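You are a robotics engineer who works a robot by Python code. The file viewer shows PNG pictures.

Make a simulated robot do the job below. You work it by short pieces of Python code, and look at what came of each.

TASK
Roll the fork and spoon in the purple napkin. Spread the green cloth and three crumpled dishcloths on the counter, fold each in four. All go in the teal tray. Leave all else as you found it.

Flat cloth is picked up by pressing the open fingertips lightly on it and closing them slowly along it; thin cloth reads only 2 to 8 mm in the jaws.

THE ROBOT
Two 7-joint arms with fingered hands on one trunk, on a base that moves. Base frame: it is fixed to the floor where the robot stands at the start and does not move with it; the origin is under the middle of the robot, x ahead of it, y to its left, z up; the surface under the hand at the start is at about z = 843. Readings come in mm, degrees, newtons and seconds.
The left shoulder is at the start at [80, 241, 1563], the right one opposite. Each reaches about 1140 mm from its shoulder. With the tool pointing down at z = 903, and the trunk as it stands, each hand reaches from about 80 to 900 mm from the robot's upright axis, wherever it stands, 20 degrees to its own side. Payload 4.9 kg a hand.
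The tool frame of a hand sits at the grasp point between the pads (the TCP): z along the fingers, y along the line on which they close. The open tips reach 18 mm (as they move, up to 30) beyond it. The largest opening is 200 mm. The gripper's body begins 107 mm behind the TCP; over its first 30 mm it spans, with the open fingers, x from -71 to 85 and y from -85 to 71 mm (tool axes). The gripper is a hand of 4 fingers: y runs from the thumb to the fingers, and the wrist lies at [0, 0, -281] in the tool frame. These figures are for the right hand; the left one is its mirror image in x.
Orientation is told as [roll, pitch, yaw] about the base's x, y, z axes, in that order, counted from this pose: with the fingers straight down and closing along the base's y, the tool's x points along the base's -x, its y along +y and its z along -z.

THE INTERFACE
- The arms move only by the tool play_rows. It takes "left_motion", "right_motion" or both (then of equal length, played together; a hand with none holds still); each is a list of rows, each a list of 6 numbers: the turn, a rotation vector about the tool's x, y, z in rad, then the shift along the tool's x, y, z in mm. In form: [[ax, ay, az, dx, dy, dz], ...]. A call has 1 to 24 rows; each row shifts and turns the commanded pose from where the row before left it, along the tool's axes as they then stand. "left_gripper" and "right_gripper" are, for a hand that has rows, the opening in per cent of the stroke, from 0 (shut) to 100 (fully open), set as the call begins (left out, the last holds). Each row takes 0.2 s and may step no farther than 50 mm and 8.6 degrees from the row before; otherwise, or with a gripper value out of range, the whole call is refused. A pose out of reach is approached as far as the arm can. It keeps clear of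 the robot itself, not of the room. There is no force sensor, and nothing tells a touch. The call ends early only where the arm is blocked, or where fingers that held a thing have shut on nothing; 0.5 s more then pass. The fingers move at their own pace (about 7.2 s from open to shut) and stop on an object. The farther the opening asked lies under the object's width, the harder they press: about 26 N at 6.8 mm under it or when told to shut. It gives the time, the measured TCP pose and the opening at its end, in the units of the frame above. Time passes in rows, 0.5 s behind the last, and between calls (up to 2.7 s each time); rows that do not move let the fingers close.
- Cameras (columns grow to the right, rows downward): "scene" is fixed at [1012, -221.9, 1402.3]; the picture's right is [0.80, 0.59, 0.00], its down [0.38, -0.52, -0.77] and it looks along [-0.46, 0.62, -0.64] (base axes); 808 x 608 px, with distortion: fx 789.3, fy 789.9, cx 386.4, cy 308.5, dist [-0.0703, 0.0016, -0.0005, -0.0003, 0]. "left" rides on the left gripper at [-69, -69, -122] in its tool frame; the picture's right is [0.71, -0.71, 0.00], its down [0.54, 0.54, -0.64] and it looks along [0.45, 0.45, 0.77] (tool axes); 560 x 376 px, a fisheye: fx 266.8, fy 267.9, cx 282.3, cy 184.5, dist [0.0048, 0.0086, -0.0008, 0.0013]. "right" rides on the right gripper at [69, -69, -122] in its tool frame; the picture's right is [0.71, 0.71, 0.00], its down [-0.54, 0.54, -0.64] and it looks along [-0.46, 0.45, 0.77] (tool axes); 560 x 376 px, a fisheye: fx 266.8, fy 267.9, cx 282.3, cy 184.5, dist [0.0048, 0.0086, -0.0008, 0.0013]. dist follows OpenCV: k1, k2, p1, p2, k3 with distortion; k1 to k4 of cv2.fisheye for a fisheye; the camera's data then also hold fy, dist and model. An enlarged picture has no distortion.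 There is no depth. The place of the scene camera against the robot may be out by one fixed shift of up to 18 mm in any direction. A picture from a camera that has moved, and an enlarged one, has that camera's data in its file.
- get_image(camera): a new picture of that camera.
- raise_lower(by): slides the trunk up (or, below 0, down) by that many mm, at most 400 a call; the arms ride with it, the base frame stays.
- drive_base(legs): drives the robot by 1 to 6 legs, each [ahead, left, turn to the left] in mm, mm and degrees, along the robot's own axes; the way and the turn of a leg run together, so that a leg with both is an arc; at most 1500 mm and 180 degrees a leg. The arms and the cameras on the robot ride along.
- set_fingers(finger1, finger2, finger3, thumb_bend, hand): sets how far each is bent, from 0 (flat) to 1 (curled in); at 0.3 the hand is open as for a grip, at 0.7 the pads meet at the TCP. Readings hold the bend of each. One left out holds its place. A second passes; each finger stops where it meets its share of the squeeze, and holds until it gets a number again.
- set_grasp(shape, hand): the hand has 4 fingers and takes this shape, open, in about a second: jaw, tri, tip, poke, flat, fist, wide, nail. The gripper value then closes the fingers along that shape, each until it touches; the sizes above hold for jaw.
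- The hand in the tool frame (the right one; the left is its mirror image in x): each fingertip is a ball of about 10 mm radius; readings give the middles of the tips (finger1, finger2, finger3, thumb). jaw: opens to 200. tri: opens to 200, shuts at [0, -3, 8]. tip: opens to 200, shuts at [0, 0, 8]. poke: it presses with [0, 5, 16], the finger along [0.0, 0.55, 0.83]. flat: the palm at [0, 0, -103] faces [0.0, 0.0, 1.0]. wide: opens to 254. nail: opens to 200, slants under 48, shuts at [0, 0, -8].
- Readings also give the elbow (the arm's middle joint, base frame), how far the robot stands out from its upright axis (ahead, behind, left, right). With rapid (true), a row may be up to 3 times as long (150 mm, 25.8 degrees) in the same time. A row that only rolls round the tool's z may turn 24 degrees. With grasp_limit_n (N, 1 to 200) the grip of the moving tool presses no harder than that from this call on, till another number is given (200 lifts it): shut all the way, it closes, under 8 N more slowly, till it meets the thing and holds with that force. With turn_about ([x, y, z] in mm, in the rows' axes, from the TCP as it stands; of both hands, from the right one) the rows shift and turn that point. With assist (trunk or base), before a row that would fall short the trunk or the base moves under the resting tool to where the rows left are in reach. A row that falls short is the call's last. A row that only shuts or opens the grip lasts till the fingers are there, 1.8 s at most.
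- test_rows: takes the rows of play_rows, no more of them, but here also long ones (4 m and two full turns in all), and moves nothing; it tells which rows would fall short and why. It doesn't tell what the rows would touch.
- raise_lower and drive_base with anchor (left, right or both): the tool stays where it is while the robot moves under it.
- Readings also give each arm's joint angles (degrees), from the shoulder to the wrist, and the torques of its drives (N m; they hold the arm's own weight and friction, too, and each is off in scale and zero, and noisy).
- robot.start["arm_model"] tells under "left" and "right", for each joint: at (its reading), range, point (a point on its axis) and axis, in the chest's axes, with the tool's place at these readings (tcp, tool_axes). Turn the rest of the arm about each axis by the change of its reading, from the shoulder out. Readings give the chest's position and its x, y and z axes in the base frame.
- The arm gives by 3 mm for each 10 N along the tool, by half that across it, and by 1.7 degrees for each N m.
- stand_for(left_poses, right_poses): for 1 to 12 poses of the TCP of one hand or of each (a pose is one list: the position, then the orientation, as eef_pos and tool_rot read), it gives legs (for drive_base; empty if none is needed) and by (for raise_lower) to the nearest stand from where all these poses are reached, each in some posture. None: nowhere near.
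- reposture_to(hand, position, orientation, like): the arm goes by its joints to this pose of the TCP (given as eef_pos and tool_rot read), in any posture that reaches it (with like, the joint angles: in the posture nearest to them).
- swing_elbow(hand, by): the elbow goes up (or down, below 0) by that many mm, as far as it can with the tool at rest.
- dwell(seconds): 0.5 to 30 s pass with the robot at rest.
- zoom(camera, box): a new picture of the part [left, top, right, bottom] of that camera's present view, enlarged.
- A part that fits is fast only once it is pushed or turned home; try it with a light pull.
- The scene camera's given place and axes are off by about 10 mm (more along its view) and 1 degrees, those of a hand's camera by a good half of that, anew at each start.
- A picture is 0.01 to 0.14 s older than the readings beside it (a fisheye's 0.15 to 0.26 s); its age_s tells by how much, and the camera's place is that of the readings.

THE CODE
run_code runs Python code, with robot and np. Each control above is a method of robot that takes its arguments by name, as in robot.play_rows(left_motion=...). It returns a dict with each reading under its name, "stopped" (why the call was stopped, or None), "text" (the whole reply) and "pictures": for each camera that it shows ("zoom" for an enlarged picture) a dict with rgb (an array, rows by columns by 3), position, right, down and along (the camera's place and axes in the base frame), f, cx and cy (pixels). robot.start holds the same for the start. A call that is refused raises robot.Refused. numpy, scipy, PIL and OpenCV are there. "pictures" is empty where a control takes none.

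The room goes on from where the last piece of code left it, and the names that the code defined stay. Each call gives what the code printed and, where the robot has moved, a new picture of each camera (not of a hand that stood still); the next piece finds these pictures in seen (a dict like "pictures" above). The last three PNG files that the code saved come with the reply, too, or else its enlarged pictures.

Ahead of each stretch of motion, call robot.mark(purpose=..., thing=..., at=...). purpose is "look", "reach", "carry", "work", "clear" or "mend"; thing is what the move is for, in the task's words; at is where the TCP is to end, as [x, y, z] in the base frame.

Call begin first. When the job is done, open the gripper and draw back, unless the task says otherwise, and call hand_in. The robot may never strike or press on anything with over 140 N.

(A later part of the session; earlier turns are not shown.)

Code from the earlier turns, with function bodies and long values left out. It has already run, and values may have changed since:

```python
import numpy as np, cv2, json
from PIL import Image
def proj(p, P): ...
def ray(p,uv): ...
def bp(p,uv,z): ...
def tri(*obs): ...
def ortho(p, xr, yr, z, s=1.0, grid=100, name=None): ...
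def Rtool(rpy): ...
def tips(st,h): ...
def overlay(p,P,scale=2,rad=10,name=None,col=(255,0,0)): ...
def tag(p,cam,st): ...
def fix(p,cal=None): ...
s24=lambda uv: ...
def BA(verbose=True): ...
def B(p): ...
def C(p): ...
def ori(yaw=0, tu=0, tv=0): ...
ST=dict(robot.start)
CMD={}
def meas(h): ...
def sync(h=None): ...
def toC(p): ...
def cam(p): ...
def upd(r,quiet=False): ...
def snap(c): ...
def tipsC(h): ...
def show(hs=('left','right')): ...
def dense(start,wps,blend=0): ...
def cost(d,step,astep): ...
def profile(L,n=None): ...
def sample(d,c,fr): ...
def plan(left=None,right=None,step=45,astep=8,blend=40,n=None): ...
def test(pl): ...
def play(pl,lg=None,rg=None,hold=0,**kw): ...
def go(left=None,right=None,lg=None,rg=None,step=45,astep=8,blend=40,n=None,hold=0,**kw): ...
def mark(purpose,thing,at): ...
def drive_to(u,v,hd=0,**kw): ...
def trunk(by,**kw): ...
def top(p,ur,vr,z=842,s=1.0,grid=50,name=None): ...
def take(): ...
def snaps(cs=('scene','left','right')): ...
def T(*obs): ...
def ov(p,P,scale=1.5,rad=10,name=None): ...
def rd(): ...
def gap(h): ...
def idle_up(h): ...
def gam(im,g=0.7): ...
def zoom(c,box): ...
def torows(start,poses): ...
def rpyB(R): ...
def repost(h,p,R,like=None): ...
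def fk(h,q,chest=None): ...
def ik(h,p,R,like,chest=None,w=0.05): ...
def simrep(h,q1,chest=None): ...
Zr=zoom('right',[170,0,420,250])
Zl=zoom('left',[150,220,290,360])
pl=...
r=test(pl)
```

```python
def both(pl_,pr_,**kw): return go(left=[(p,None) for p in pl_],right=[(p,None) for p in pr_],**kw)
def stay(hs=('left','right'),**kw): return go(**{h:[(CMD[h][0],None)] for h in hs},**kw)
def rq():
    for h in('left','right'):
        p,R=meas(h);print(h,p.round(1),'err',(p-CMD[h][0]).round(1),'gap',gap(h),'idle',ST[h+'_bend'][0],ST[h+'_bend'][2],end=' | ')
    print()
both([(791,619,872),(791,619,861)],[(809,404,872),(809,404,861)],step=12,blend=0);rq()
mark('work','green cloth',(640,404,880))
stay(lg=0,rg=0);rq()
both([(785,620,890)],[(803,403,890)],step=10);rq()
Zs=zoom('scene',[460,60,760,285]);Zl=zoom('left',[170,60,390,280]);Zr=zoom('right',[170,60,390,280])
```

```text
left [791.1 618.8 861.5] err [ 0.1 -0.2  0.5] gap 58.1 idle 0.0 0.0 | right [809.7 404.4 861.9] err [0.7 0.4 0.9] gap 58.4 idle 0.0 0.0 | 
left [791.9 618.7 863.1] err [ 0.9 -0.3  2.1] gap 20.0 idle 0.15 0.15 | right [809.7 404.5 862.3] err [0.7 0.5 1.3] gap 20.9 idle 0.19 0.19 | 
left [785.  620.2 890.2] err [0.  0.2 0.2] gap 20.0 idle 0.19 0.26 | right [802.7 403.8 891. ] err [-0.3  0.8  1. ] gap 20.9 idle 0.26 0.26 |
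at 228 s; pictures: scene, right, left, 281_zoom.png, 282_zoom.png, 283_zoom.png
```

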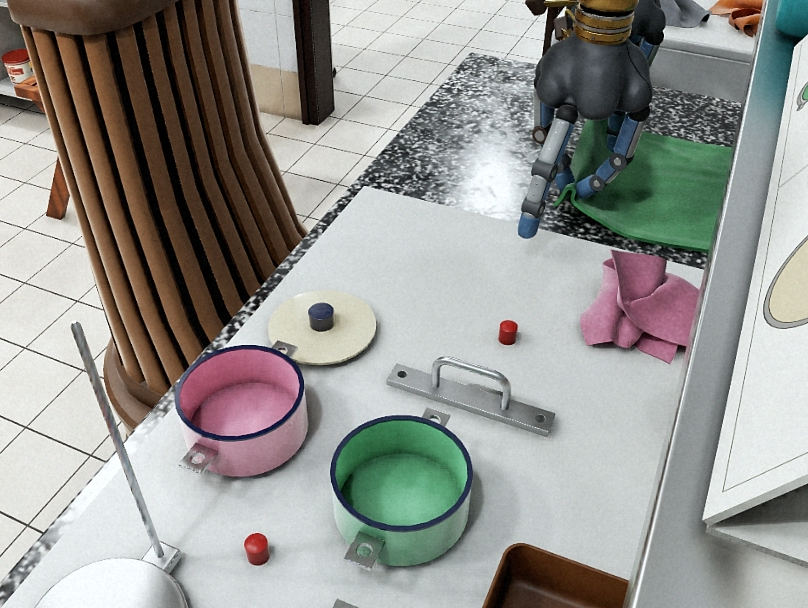

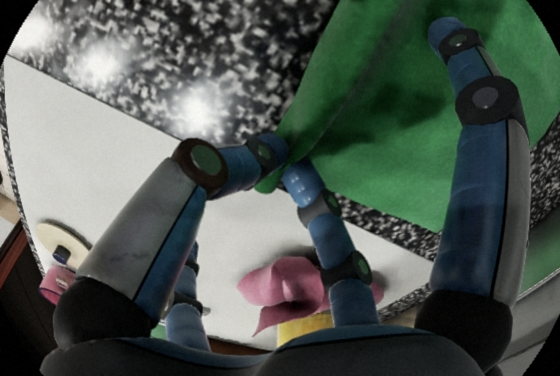

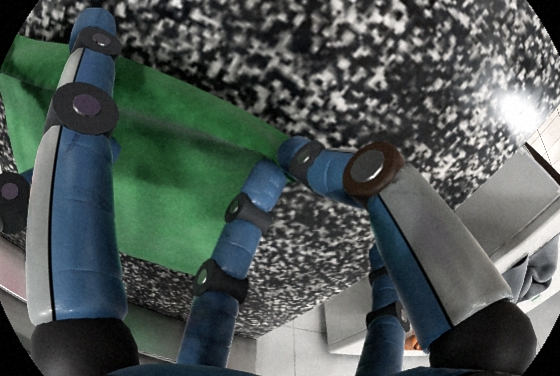

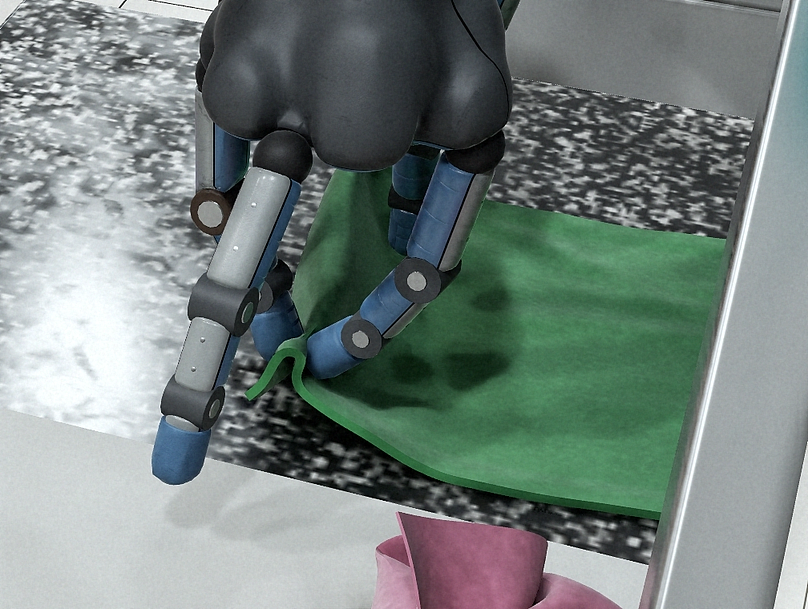

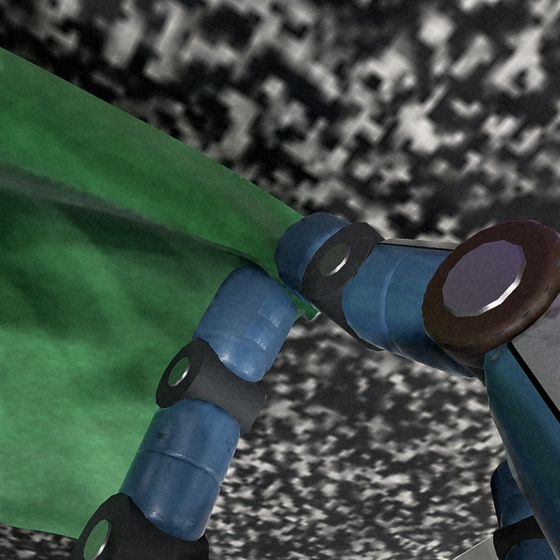

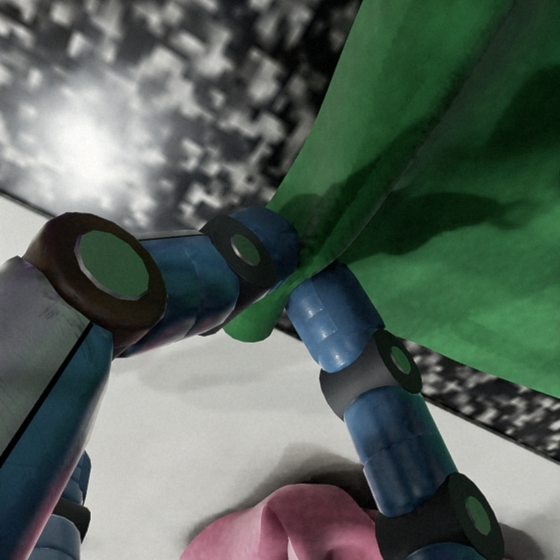

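```python
mark('work','green cloth',(645,450,875))
both([(745,668,882),(645,668,872)],[(748,450,882),(645,450,872)],step=20,blend=50);rq();show()
def maps(ur,vr,z=845,s=1.6,cams=('left','right','scene'),name='a.png',g=0.8):
    P=snaps(cams);Image.fromarray(gam(np.hstack([top(P[c],ur,vr,z,s,grid=20) for c in cams]),g)).save(name);return P
maps((580,940),(390,740))
Zs=zoom('scene',[400,40,720,280])
```

```text
left [644.  669.2 872.8] err [-1.   1.2  0.8] gap 20.0 idle 0.19 0.26 | right [645.4 451.4 872. ] err [ 0.4  1.4 -0. ] gap 20.9 idle 0.26 0.26 | 
left tcp [644.  669.2 872.8] err [-1.   1.2  0.8] 0.1 w 0.0 tip q [83.8, 20.3, -122.5, 91.5, 17.0, -80.6, 24.8] elbow [ 316.  903. 1261.]
right tcp [645.4 451.4 872. ] err [ 0.4  1.4 -0. ] 0.1 w 0.0 tip q [73.6, 16.2, -115.7, 88.6, 14.4, -82.0, 53.4] elbow [ 331.  199. 1253.]
t 230.0 base [186. 534.] -0.5 chest z 1687.7
at 230 s; pictures: scene, right, left, a.png
```

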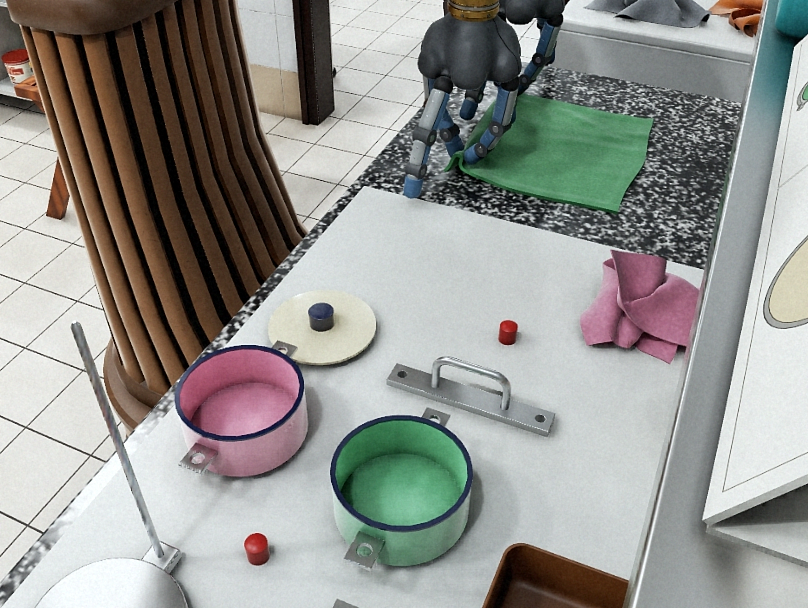

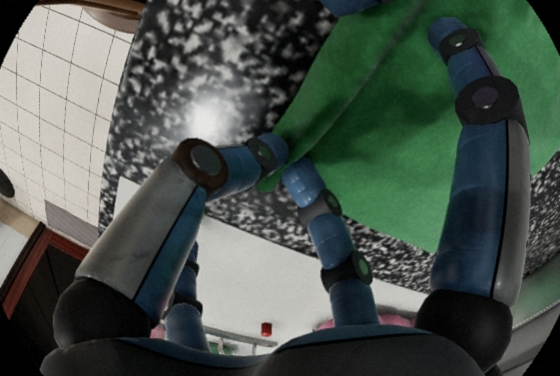

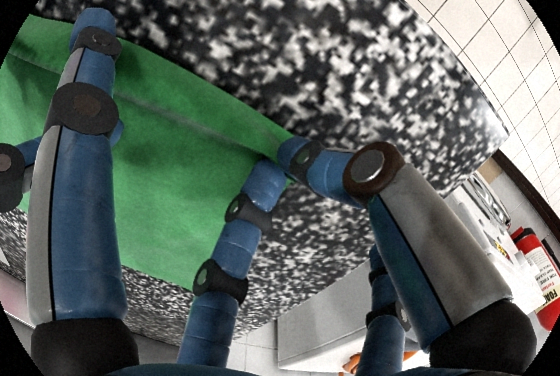

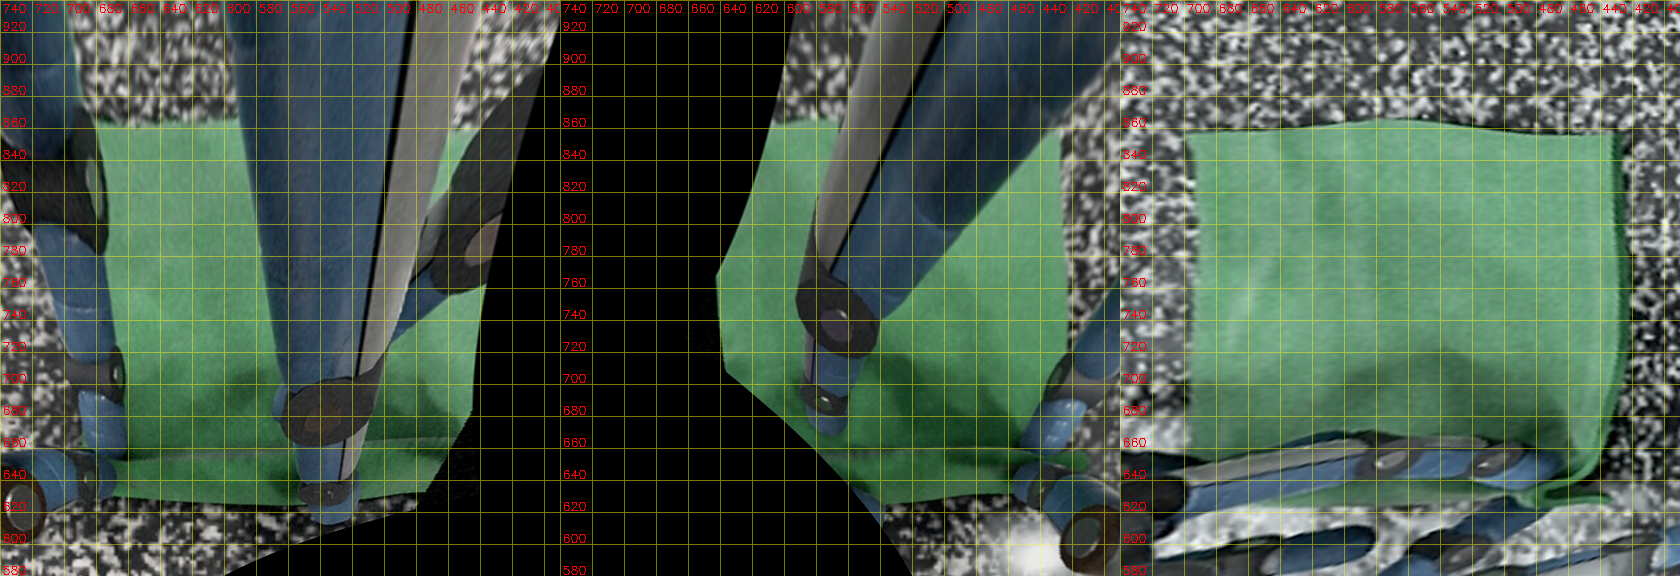

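```python
def arc(pts,v): return [(u,v,z) for u,z in pts]
pts=[(655,895),(695,920),(755,920),(798,898),(812,877)]
mark('work','green cloth',(812,451,877))
both(arc(pts,669),arc(pts,451),step=16,blend=40);rq()
Zs0=zoom('scene',[440,60,720,270])
mark('clear','green cloth',(800,451,940))
both([(822,669,880)],[(822,451,880)],lg=12,rg=12,n=5)
both([(826,669,900),(800,675,945)],[(826,451,900),(800,445,945)],step=20,lg=20,rg=20);rq()
maps((620,940),(390,740),z=849)
Zs=zoom('scene',[440,60,720,270]);Image.fromarray(np.hstack([Zs0['rgb'],Zs['rgb']])).save('b.png')
```

```text
left [811.6 669.1 877.5] err [-0.4  0.1  0.5] gap 20.0 idle 0.19 0.26 | right [811.5 452.4 877.7] err [-0.5  1.4  0.7] gap 20.9 idle 0.26 0.26 | 
left [799.5 675.2 945.1] err [-0.5  0.2  0.1] gap 60.6 idle 0.0 0.0 | right [799.6 446.4 946.1] err [-0.4  1.4  1.1] gap 59.5 idle 0.0 0.0 |
at 236 s; pictures: scene, right, left, a.png, b.png
```

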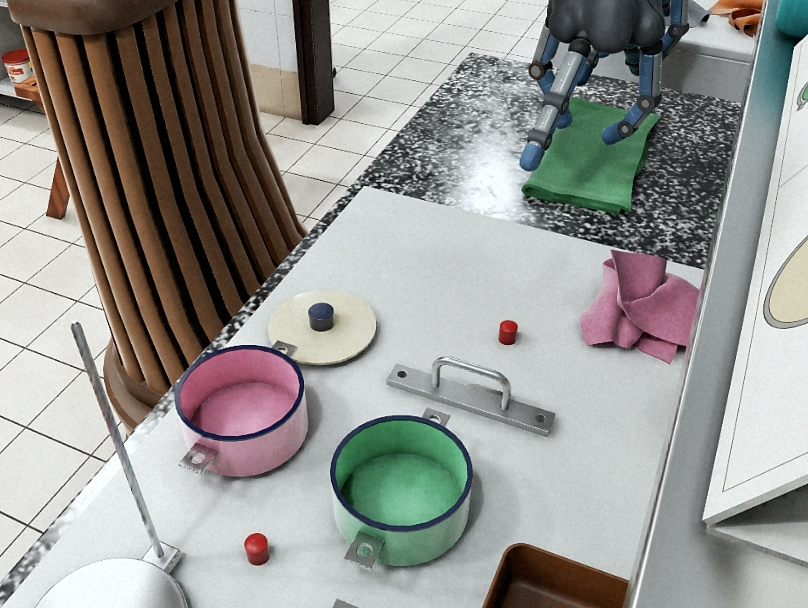

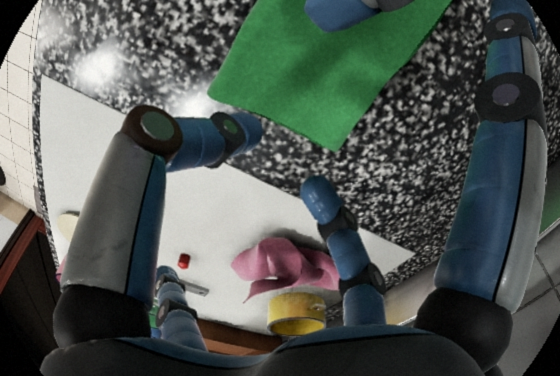

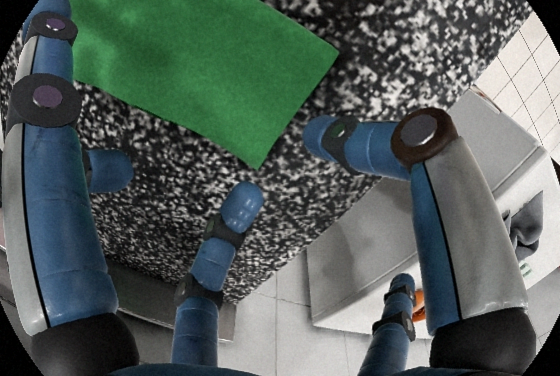

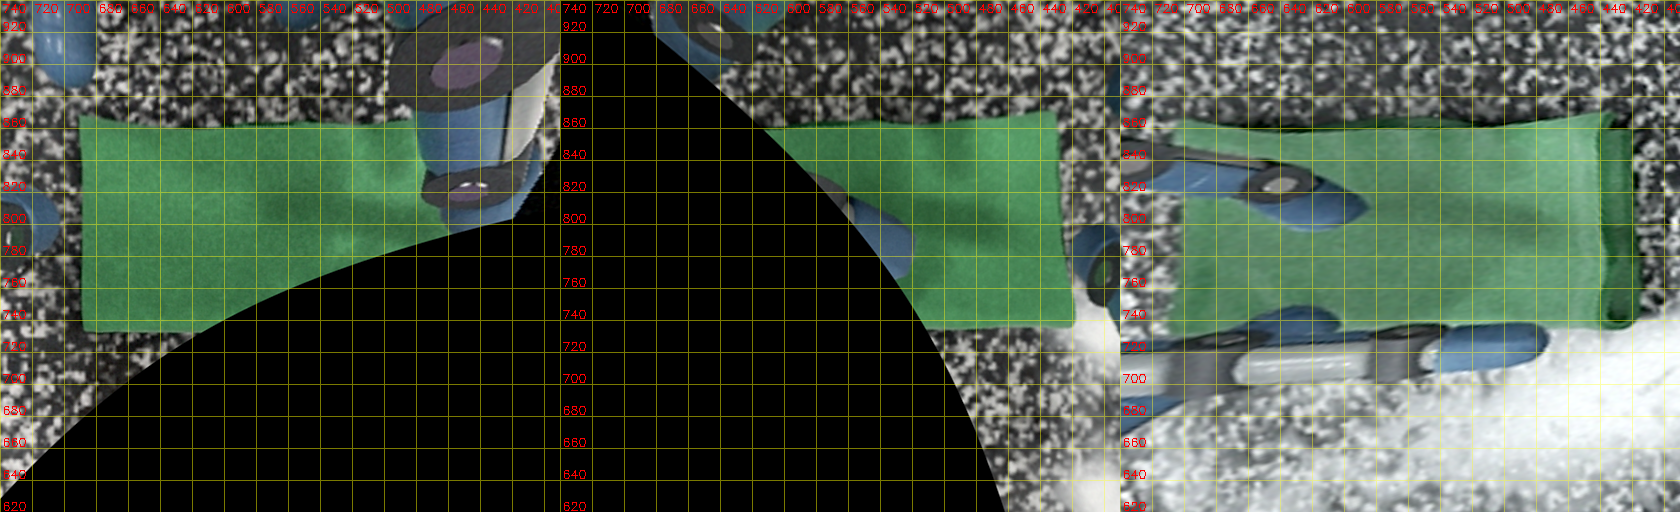

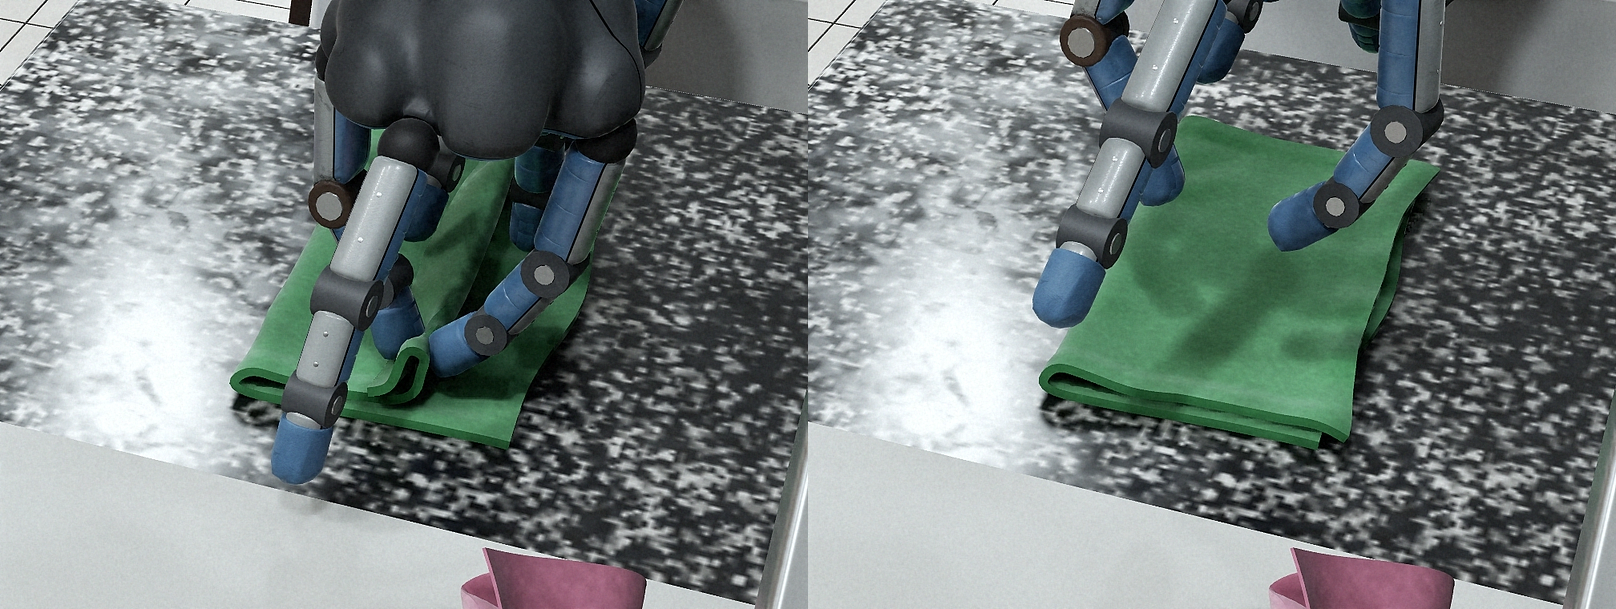

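```python
sync()
mark('reach','green cloth',(800,648,865))
pl=plan(left=[((800,655,935),ori(-165)),((800,648,890),ori(-180))],right=[((740,330,985),ori(-70)),((600,260,1000),ori(20))],step=35,blend=60)
r=test(pl);play(pl,lg=28.5)
go(left=[((800,648,864.5),None)],step=10);rq()
mark('work','green cloth',(800,520,888))
stay(['left'],lg=0)
if gap('left')>32: stay(['left'],lg=0)
rq()
go(left=[((800,640,895),None),((800,615,918),None)],step=12);rq()
maps((680,920),(390,740),z=849)
Zs=zoom('scene',[470,60,720,250]);Image.fromarray(Zs['rgb']).save('b.png')
```

```text
every row is in reach
left fingertips at the last pose, as now bent (base frame): [[500.0, 775.0, 901.0], [647.0, 777.0, 882.0], [784.0, 837.0, 903.0], [635.0, 835.0, 882.0]]
right fingertips at the last pose, as now bent (base frame): [[406.0, 305.0, 1014.0], [513.0, 408.0, 992.0], [653.0, 461.0, 1013.0], [545.0, 358.0, 992.0]]
left [800.2 648.2 864.7] err [0.2 0.2 0.2] gap 75.0 idle 0.0 0.0 | right [ 599.4  258.1 1000.3] err [-0.6 -1.9  0.3] gap 59.5 idle 0.0 0.0 | 
left [800.3 648.3 865.1] err [0.3 0.3 0.6] gap 22.3 idle 0.16 0.16 | right [ 599.4  258.1 1000.3] err [-0.6 -1.9  0.3] gap 59.5 idle 0.0 0.0 | 
left [800.4 614.7 918.4] err [ 0.4 -0.3  0.4] gap 22.0 idle 0.16 0.26 | right [ 599.5  258.2 1000.3] err [-0.5 -1.8  0.3] gap 59.5 idle 0.0 0.0 |
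at 247 s; pictures: scene, right, left, a.png, b.png
```

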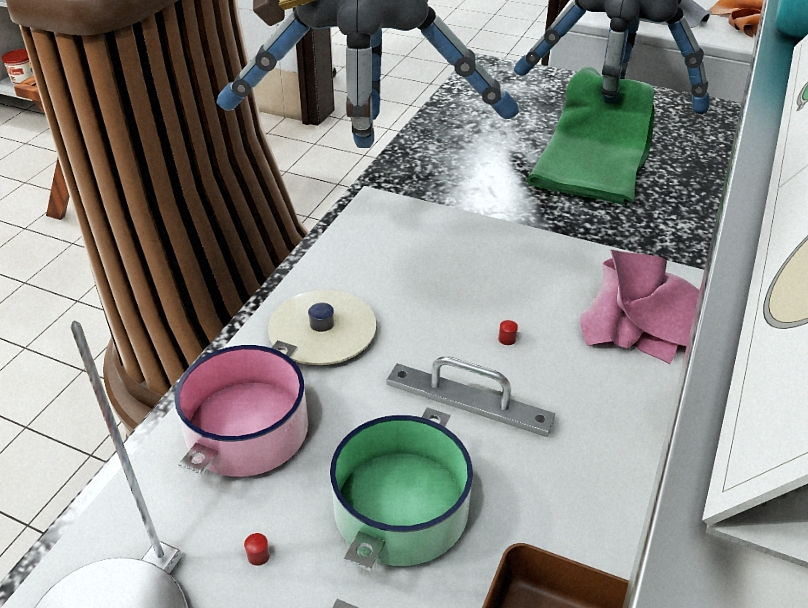

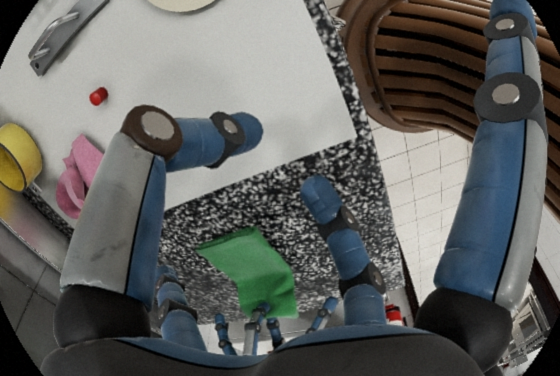

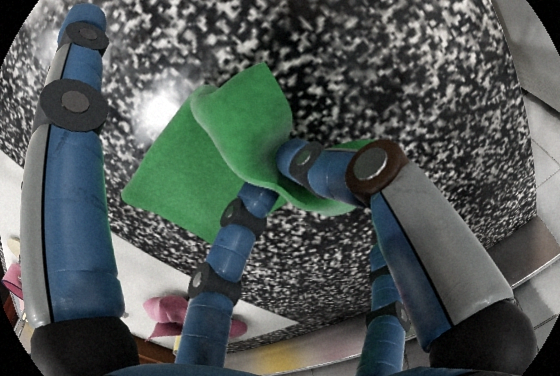

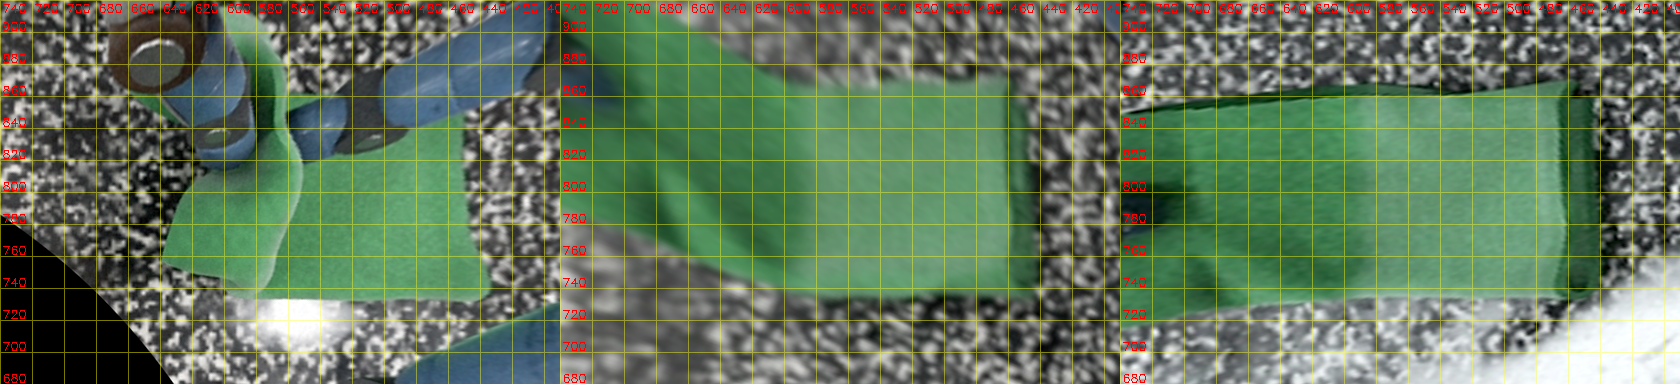

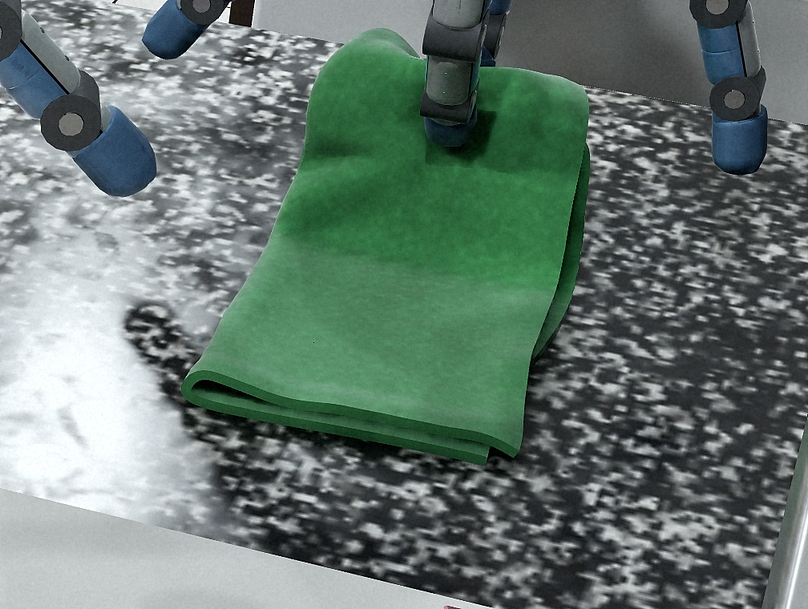

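```python
go(left=[((800,580,930),None),((800,540,920),None),((800,520,892),None)],step=12,blend=30);rq()
maps((680,920),(390,680),z=849,s=2)
Zs=zoom('scene',[480,80,700,245]);Image.fromarray(Zs['rgb']).save('b.png')
```

```text
left [800.1 520.  891.6] err [ 0.1 -0.  -0.4] gap 22.0 idle 0.16 0.26 | right [ 599.5  258.2 1000.3] err [-0.5 -1.8  0.3] gap 59.5 idle 0.0 0.0 |
at 250 s; pictures: scene, left, a.png, b.png
```

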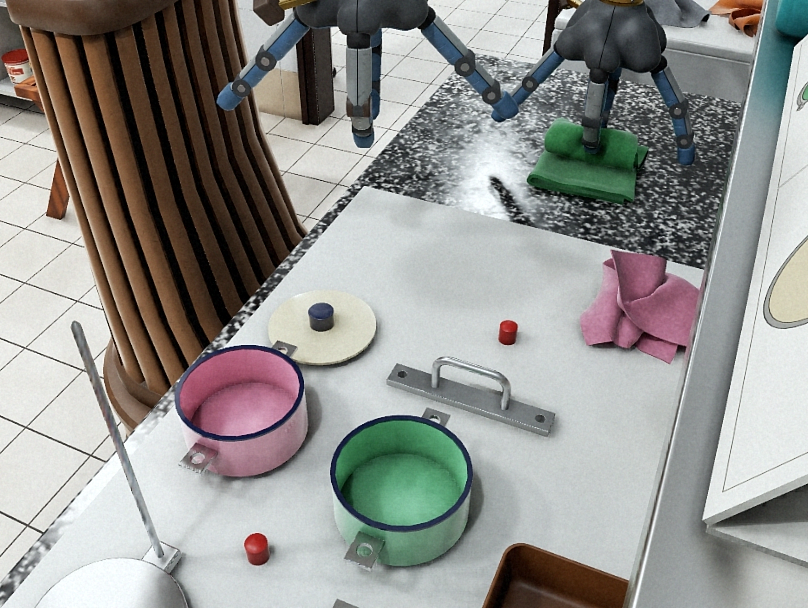

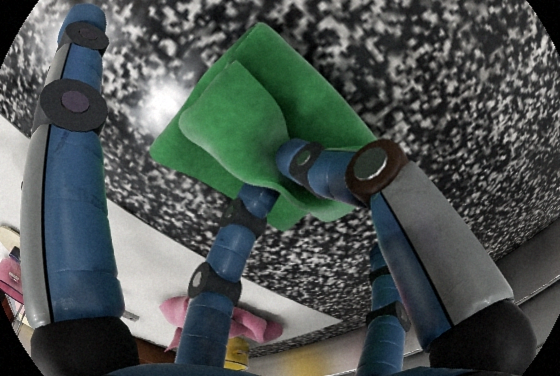

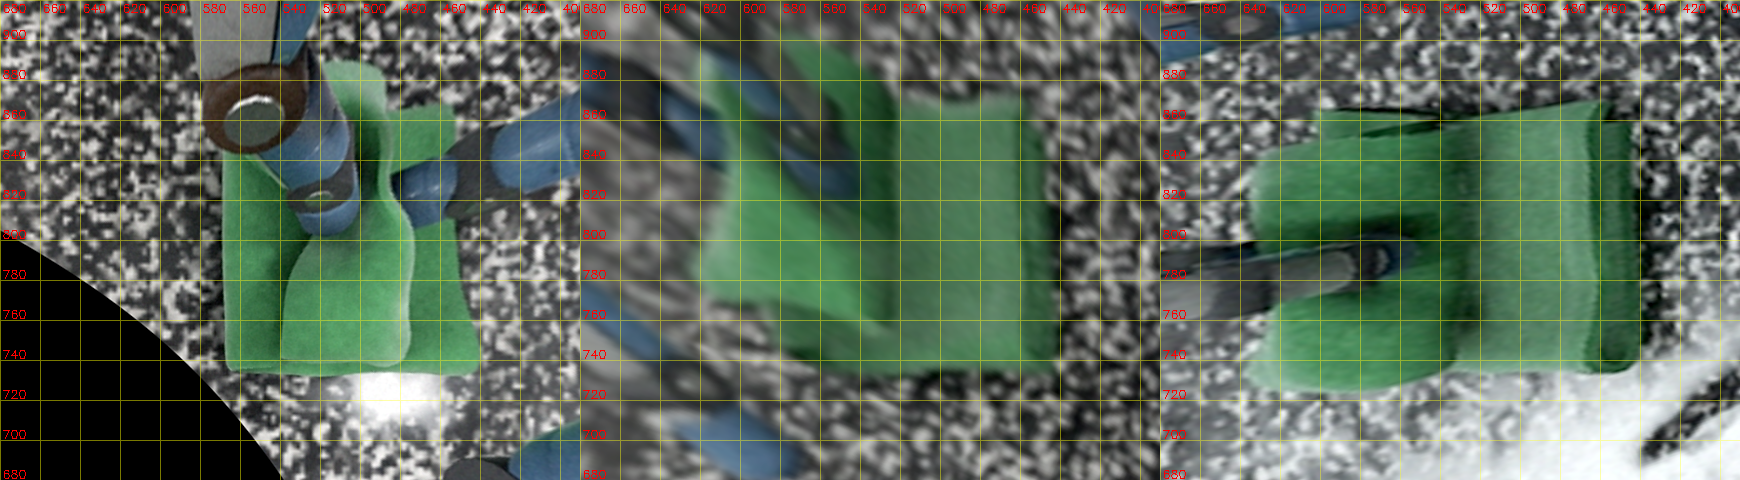

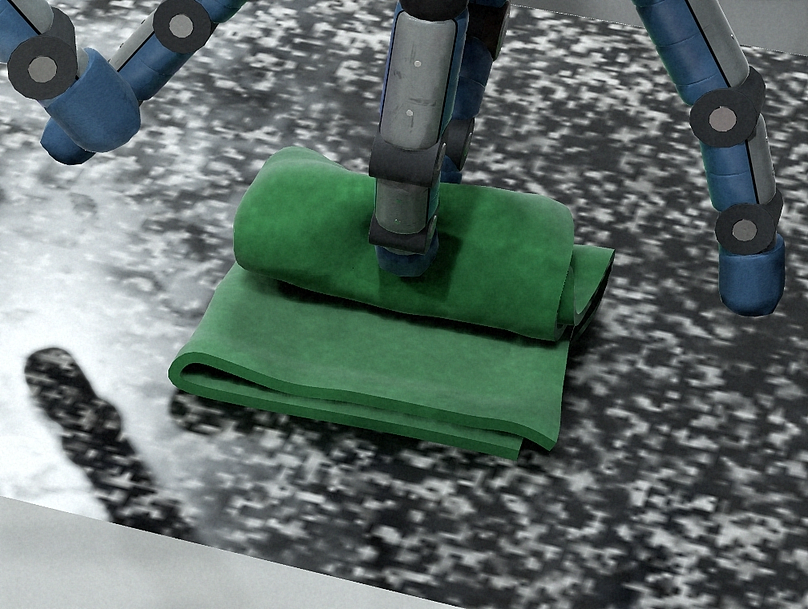

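```python
mark('clear','green cloth',(800,512,940))
go(left=[((800,506,890),None)],lg=14,n=6)
go(left=[((800,500,910),None),((800,512,945),None)],step=14,lg=40,blend=16);rq()
maps((680,920),(390,680),z=858,s=2)
Zs=zoom('scene',[500,100,680,235]);Image.fromarray(Zs['rgb']).save('b.png')
```

```text
left [800.1 512.  944.4] err [ 0.1 -0.  -0.6] gap 100.4 idle 0.0 0.0 | right [ 599.5  258.1 1000.3] err [-0.5 -1.9  0.3] gap 59.5 idle 0.0 0.0 |
at 253 s; pictures: scene, left, a.png, b.png
```

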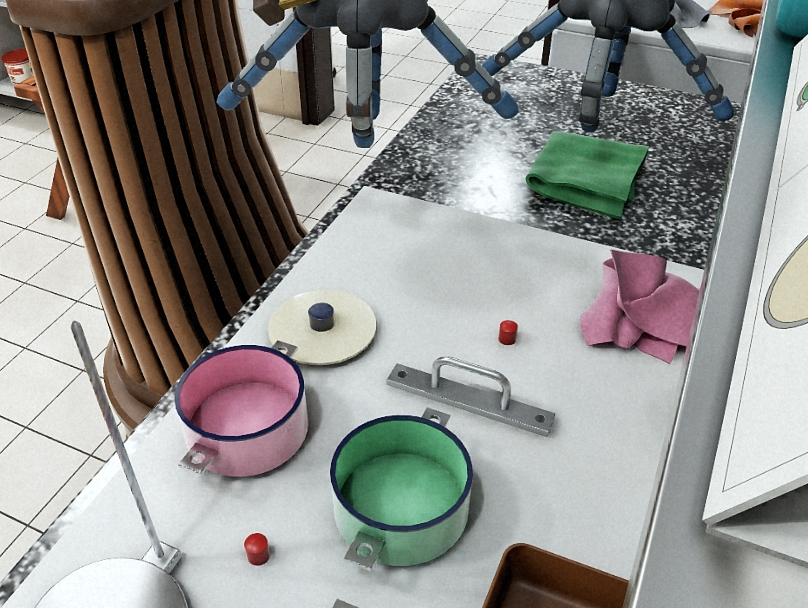

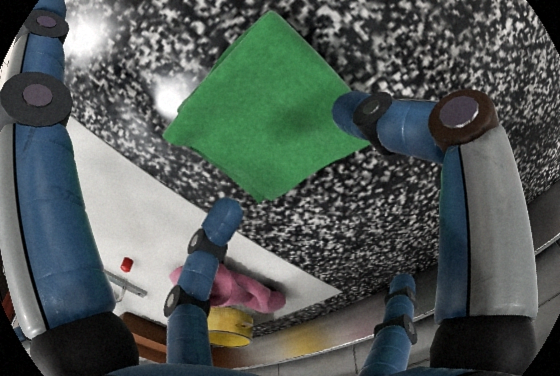

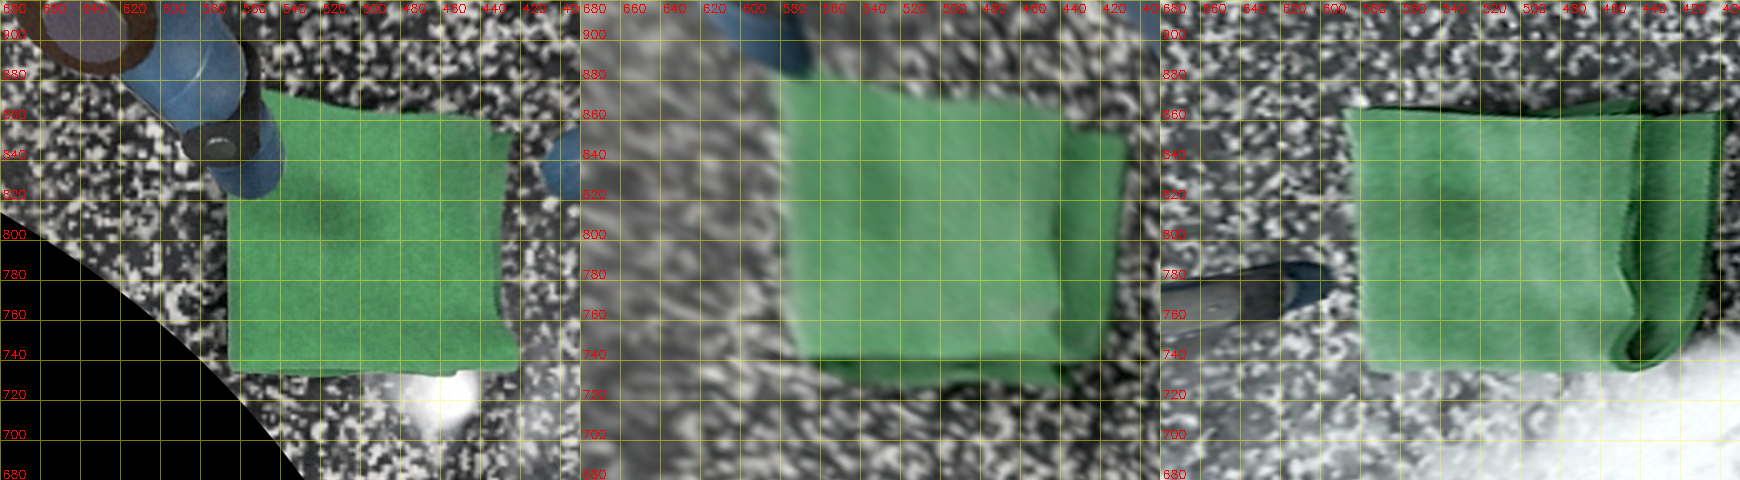

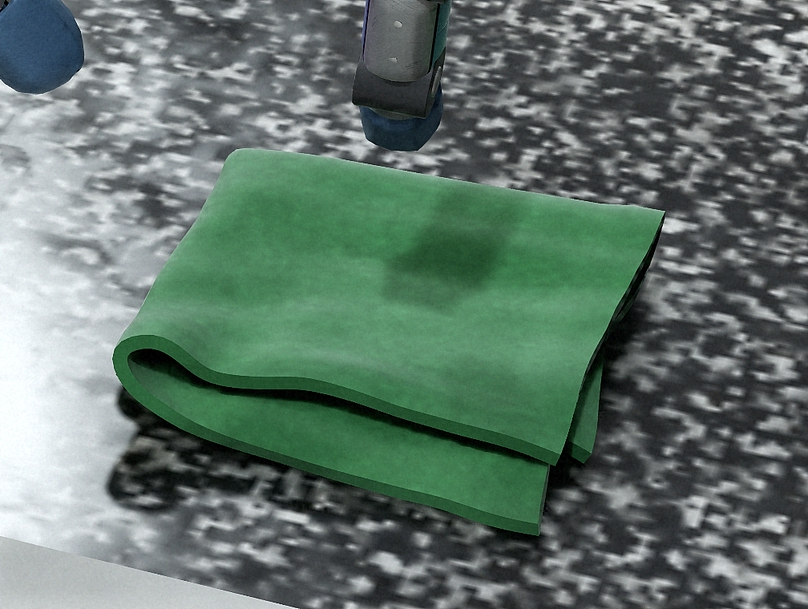

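```python
mark('reach','green cloth',(800,508,869))
go(left=[((800,508,885),None),((800,508,869),None)],step=12,lg=37,blend=0);rq()
stay(['left'],lg=0)
if ST['left_width']>25: stay(['left'],lg=0)
rq()
mark('carry','green cloth',(1058,620,1210))
go(left=[((800,508,915),None)],step=10);rq()
Zs=zoom('scene',[490,70,700,230]);Zr=zoom('right',[190,200,330,340]);Zl=zoom('left',[130,0,430,300])
```

```text
left [800.6 508.2 869.8] err [0.6 0.2 0.8] gap 92.6 idle 0.0 0.0 | right [ 599.2  258.2 1000.3] err [-0.8 -1.8  0.3] gap 59.5 idle 0.0 0.0 | 
left [800.7 508.2 869.3] err [0.7 0.2 0.3] gap 32.2 idle 0.13 0.14 | right [ 599.5  258.2 1000.3] err [-0.5 -1.8  0.3] gap 59.5 idle 0.0 0.0 | 
left [800.2 508.3 914.4] err [ 0.2  0.3 -0.6] gap 31.4 idle 0.26 0.26 | right [ 599.3  258.2 1000.4] err [-0.7 -1.8  0.4] gap 59.5 idle 0.0 0.0 |
at 260 s; pictures: scene, left, 326_zoom.png, 327_zoom.png, 328_zoom.png
```

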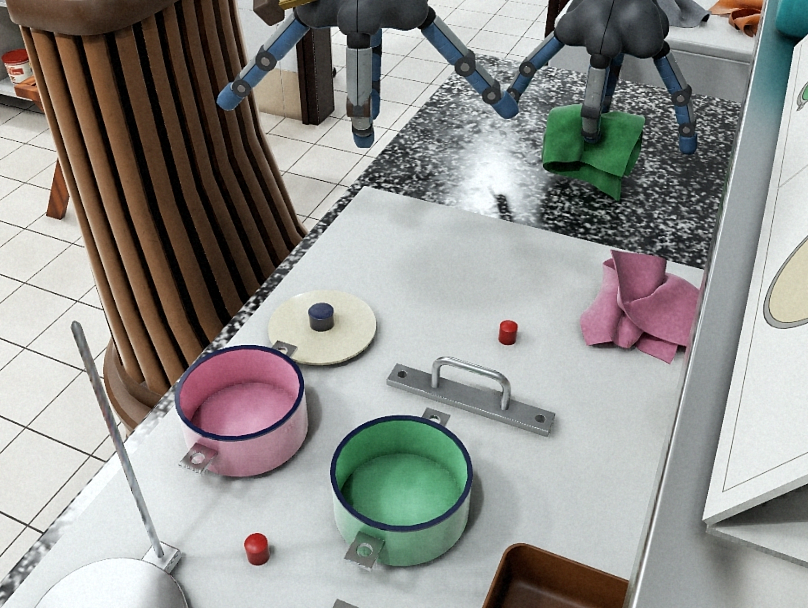

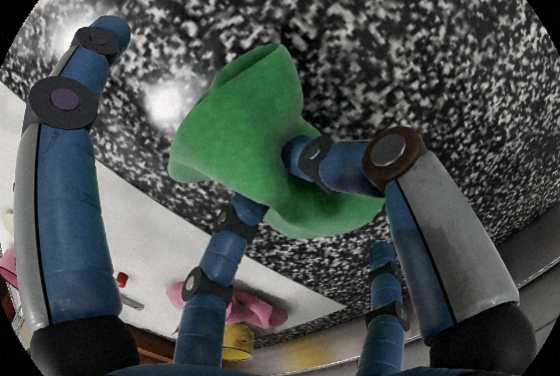

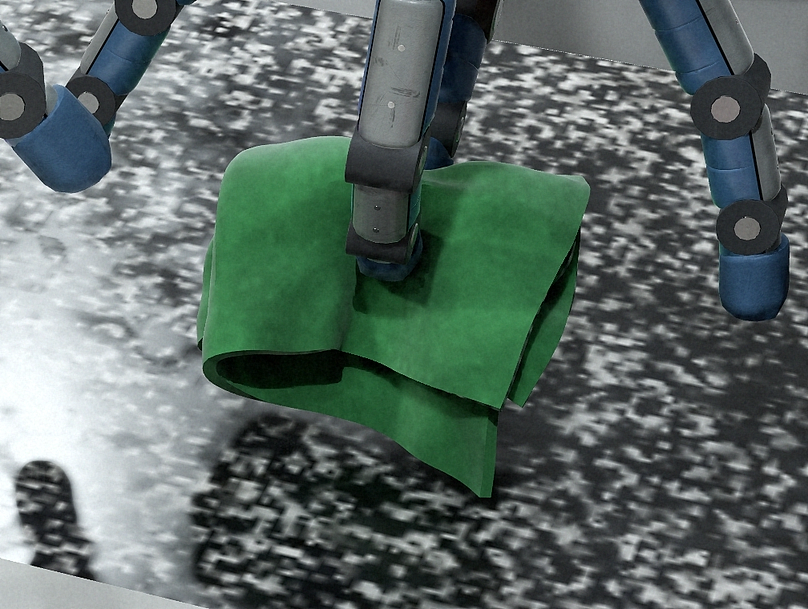

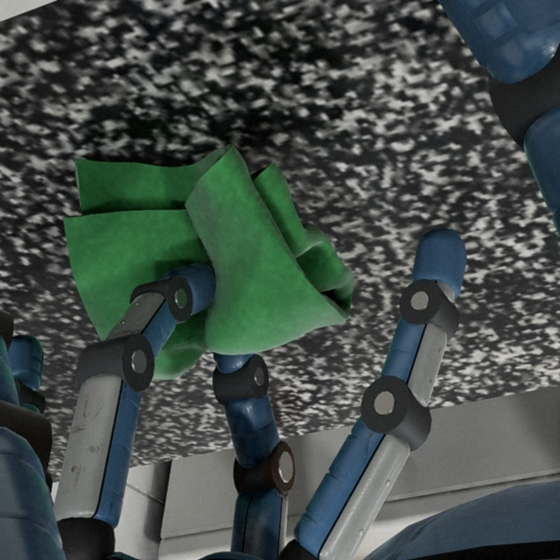

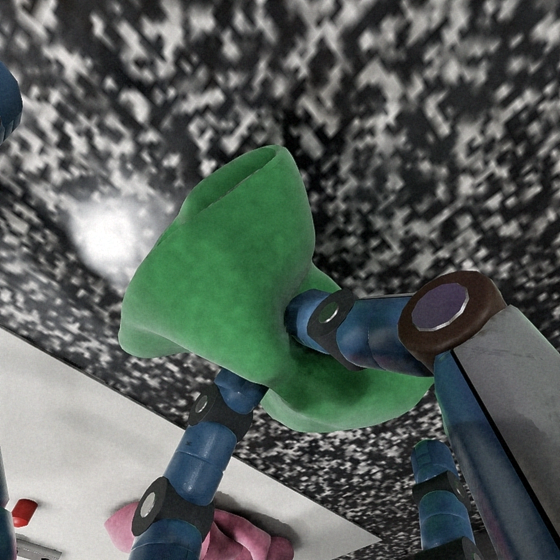

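```python
upd(robot.set_fingers(finger1=0.45,finger3=0.45,hand='left'));print(ST['left_fingertips'],ST['left_bend'])
go(left=[((800,508,945),None)],step=10);print(ST['left_fingertips'],ST['left_bend'],gap('left'))
Zs=zoom('scene',[490,0,740,190])
def side(p,ur,zr,v,s=3,grid=20):
    c=cam(p);us=np.arange(ur[0],ur[1],1/s);zs=np.arange(zr[1],zr[0],-1/s);U,Zg=np.meshgrid(us,zs)
    uv=np.nan_to_num(proj(c,np.stack([U.ravel(),np.full(U.size,v),Zg.ravel()],-1)).reshape(U.shape+(2,)),nan=-10).astype(np.float32)
    im=cv2.remap(np.ascontiguousarray(p['rgb']),uv[...,0],uv[...,1],cv2.INTER_CUBIC)
    for u in np.arange(np.ceil(ur[0]/grid)*grid,ur[1],grid):
        x=int((u-ur[0])*s);cv2.line(im,(x,0),(x,im.shape[0]),(255,255,0),1);cv2.putText(im,str(int(u)),(x+2,12),0,0.4,(255,0,0),1)
    for z in np.arange(np.ceil(zr[0]/grid)*grid,zr[1],grid):
        y=int((zr[1]-z)*s);cv2.line(im,(0,y),(im.shape[1],y),(255,255,0),1);cv2.putText(im,str(int(z)),(2,y-2),0,0.4,(255,0,0),1)
    return im
Image.fromarray(side(Zs,(680,920),(860,1050),508)).save('a.png')
```

```text
[[-89.5, -0.5, 11.2], [0.7, 17.9, 6.1], [89.4, -0.2, 12.5], [-0.4, -14.0, 6.2]] [0.38, 0.68, 0.38, 0.67]
[[-72.5, 0.3, 9.1], [0.7, 17.9, 6.1], [72.1, 0.0, 7.7], [-0.4, -14.0, 6.2]] [0.45, 0.68, 0.45, 0.67] 31.9
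at 263 s; pictures: scene, left, a.png
```

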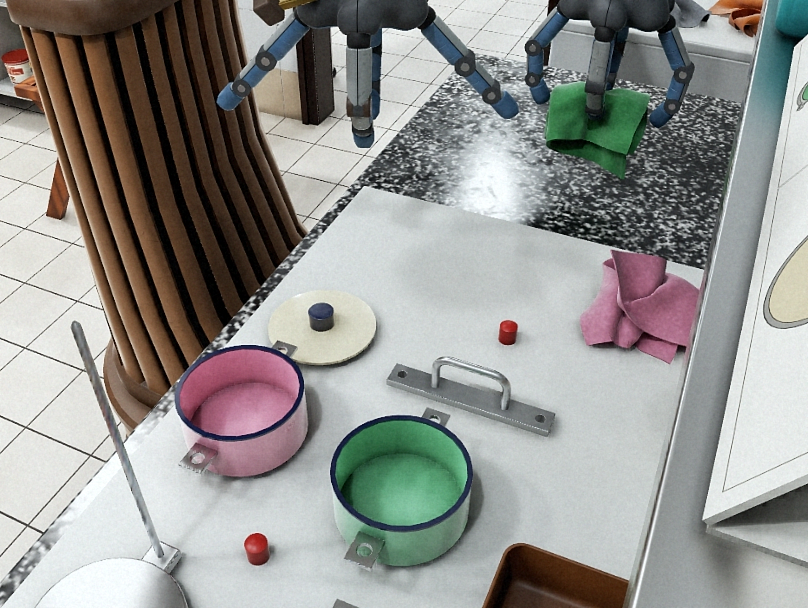

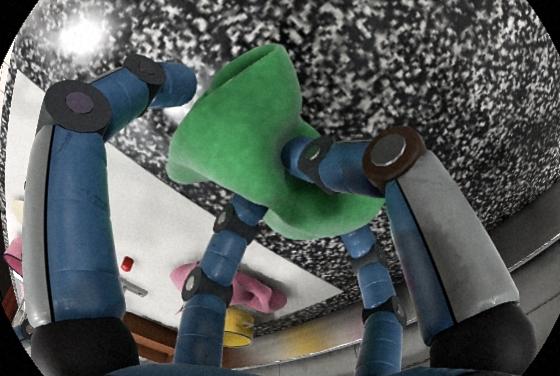

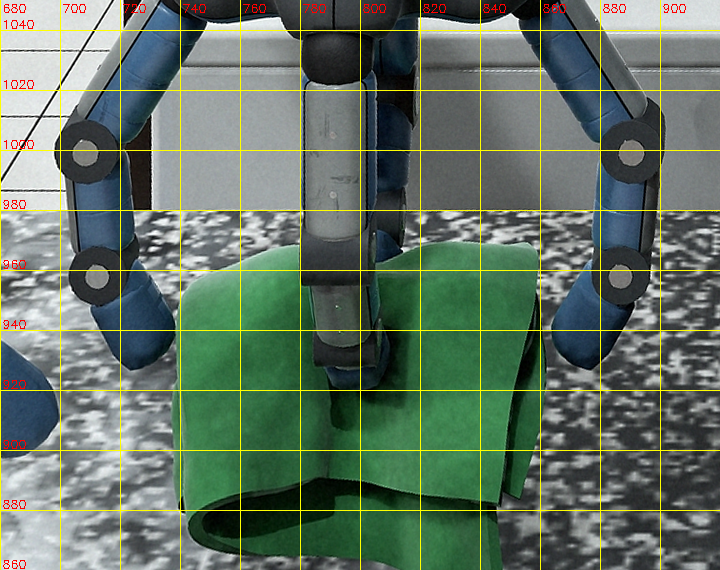

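```python
upd(robot.set_fingers(finger1=0.0,finger3=0.47,hand='left'))
sync('left')
pl=plan(left=[((790,540,1100),ori(-150,8)),((790,600,1320),ori(-100,22)),((900,607,1340),ori(-90,18)),((1062,607,1325),ori(-90,6)),((1066,607,1285),ori(-90,4))],step=42,astep=7,blend=100)
print(len(pl['left']));r=test(pl)
test({'left':pl['left'][::2]+[((1066,607,1240),ori(-90,3)),((1058,607,1207),ori(-90,1))]})
if 'short' not in r['text']:
    play(pl);show(['left']);print(gap('left'),ST['left_fingertips'])
    Zl=zoom('left',[80,0,456,376]);top(snap('left'),(900,1220),(400,780),1241,2.2,grid=20,name='a.png')
```

```text
20
every row is in reach
left fingertips at the last pose, as now bent (base frame): [[934.0, 706.0, 1287.0], [927.0, 826.0, 1282.0], [895.0, 888.0, 1278.0], [896.0, 819.0, 1279.0]]
every row is in reach
left fingertips at the last pose, as now bent (base frame): [[926.0, 705.0, 1209.0], [919.0, 824.0, 1202.0], [887.0, 887.0, 1200.0], [887.0, 817.0, 1202.0]]
left tcp [1066.   605.  1286.8] err [ 0.  -2.   1.8] 0.1 w 124.8 fingers q [12.2, 68.4, -64.2, 55.9, 55.0, -93.9, 36.4] elbow [ 687.  826. 1540.]
t 269.2 base [186. 534.] -0.4 chest z 1687.8
29.4 [[-138.6, 0.3, -8.9], [-11.7, 15.2, 4.1], [67.4, 0.3, 7.3], [0.6, -11.5, 5.6]]
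at 269 s; pictures: scene, left, a.png
```

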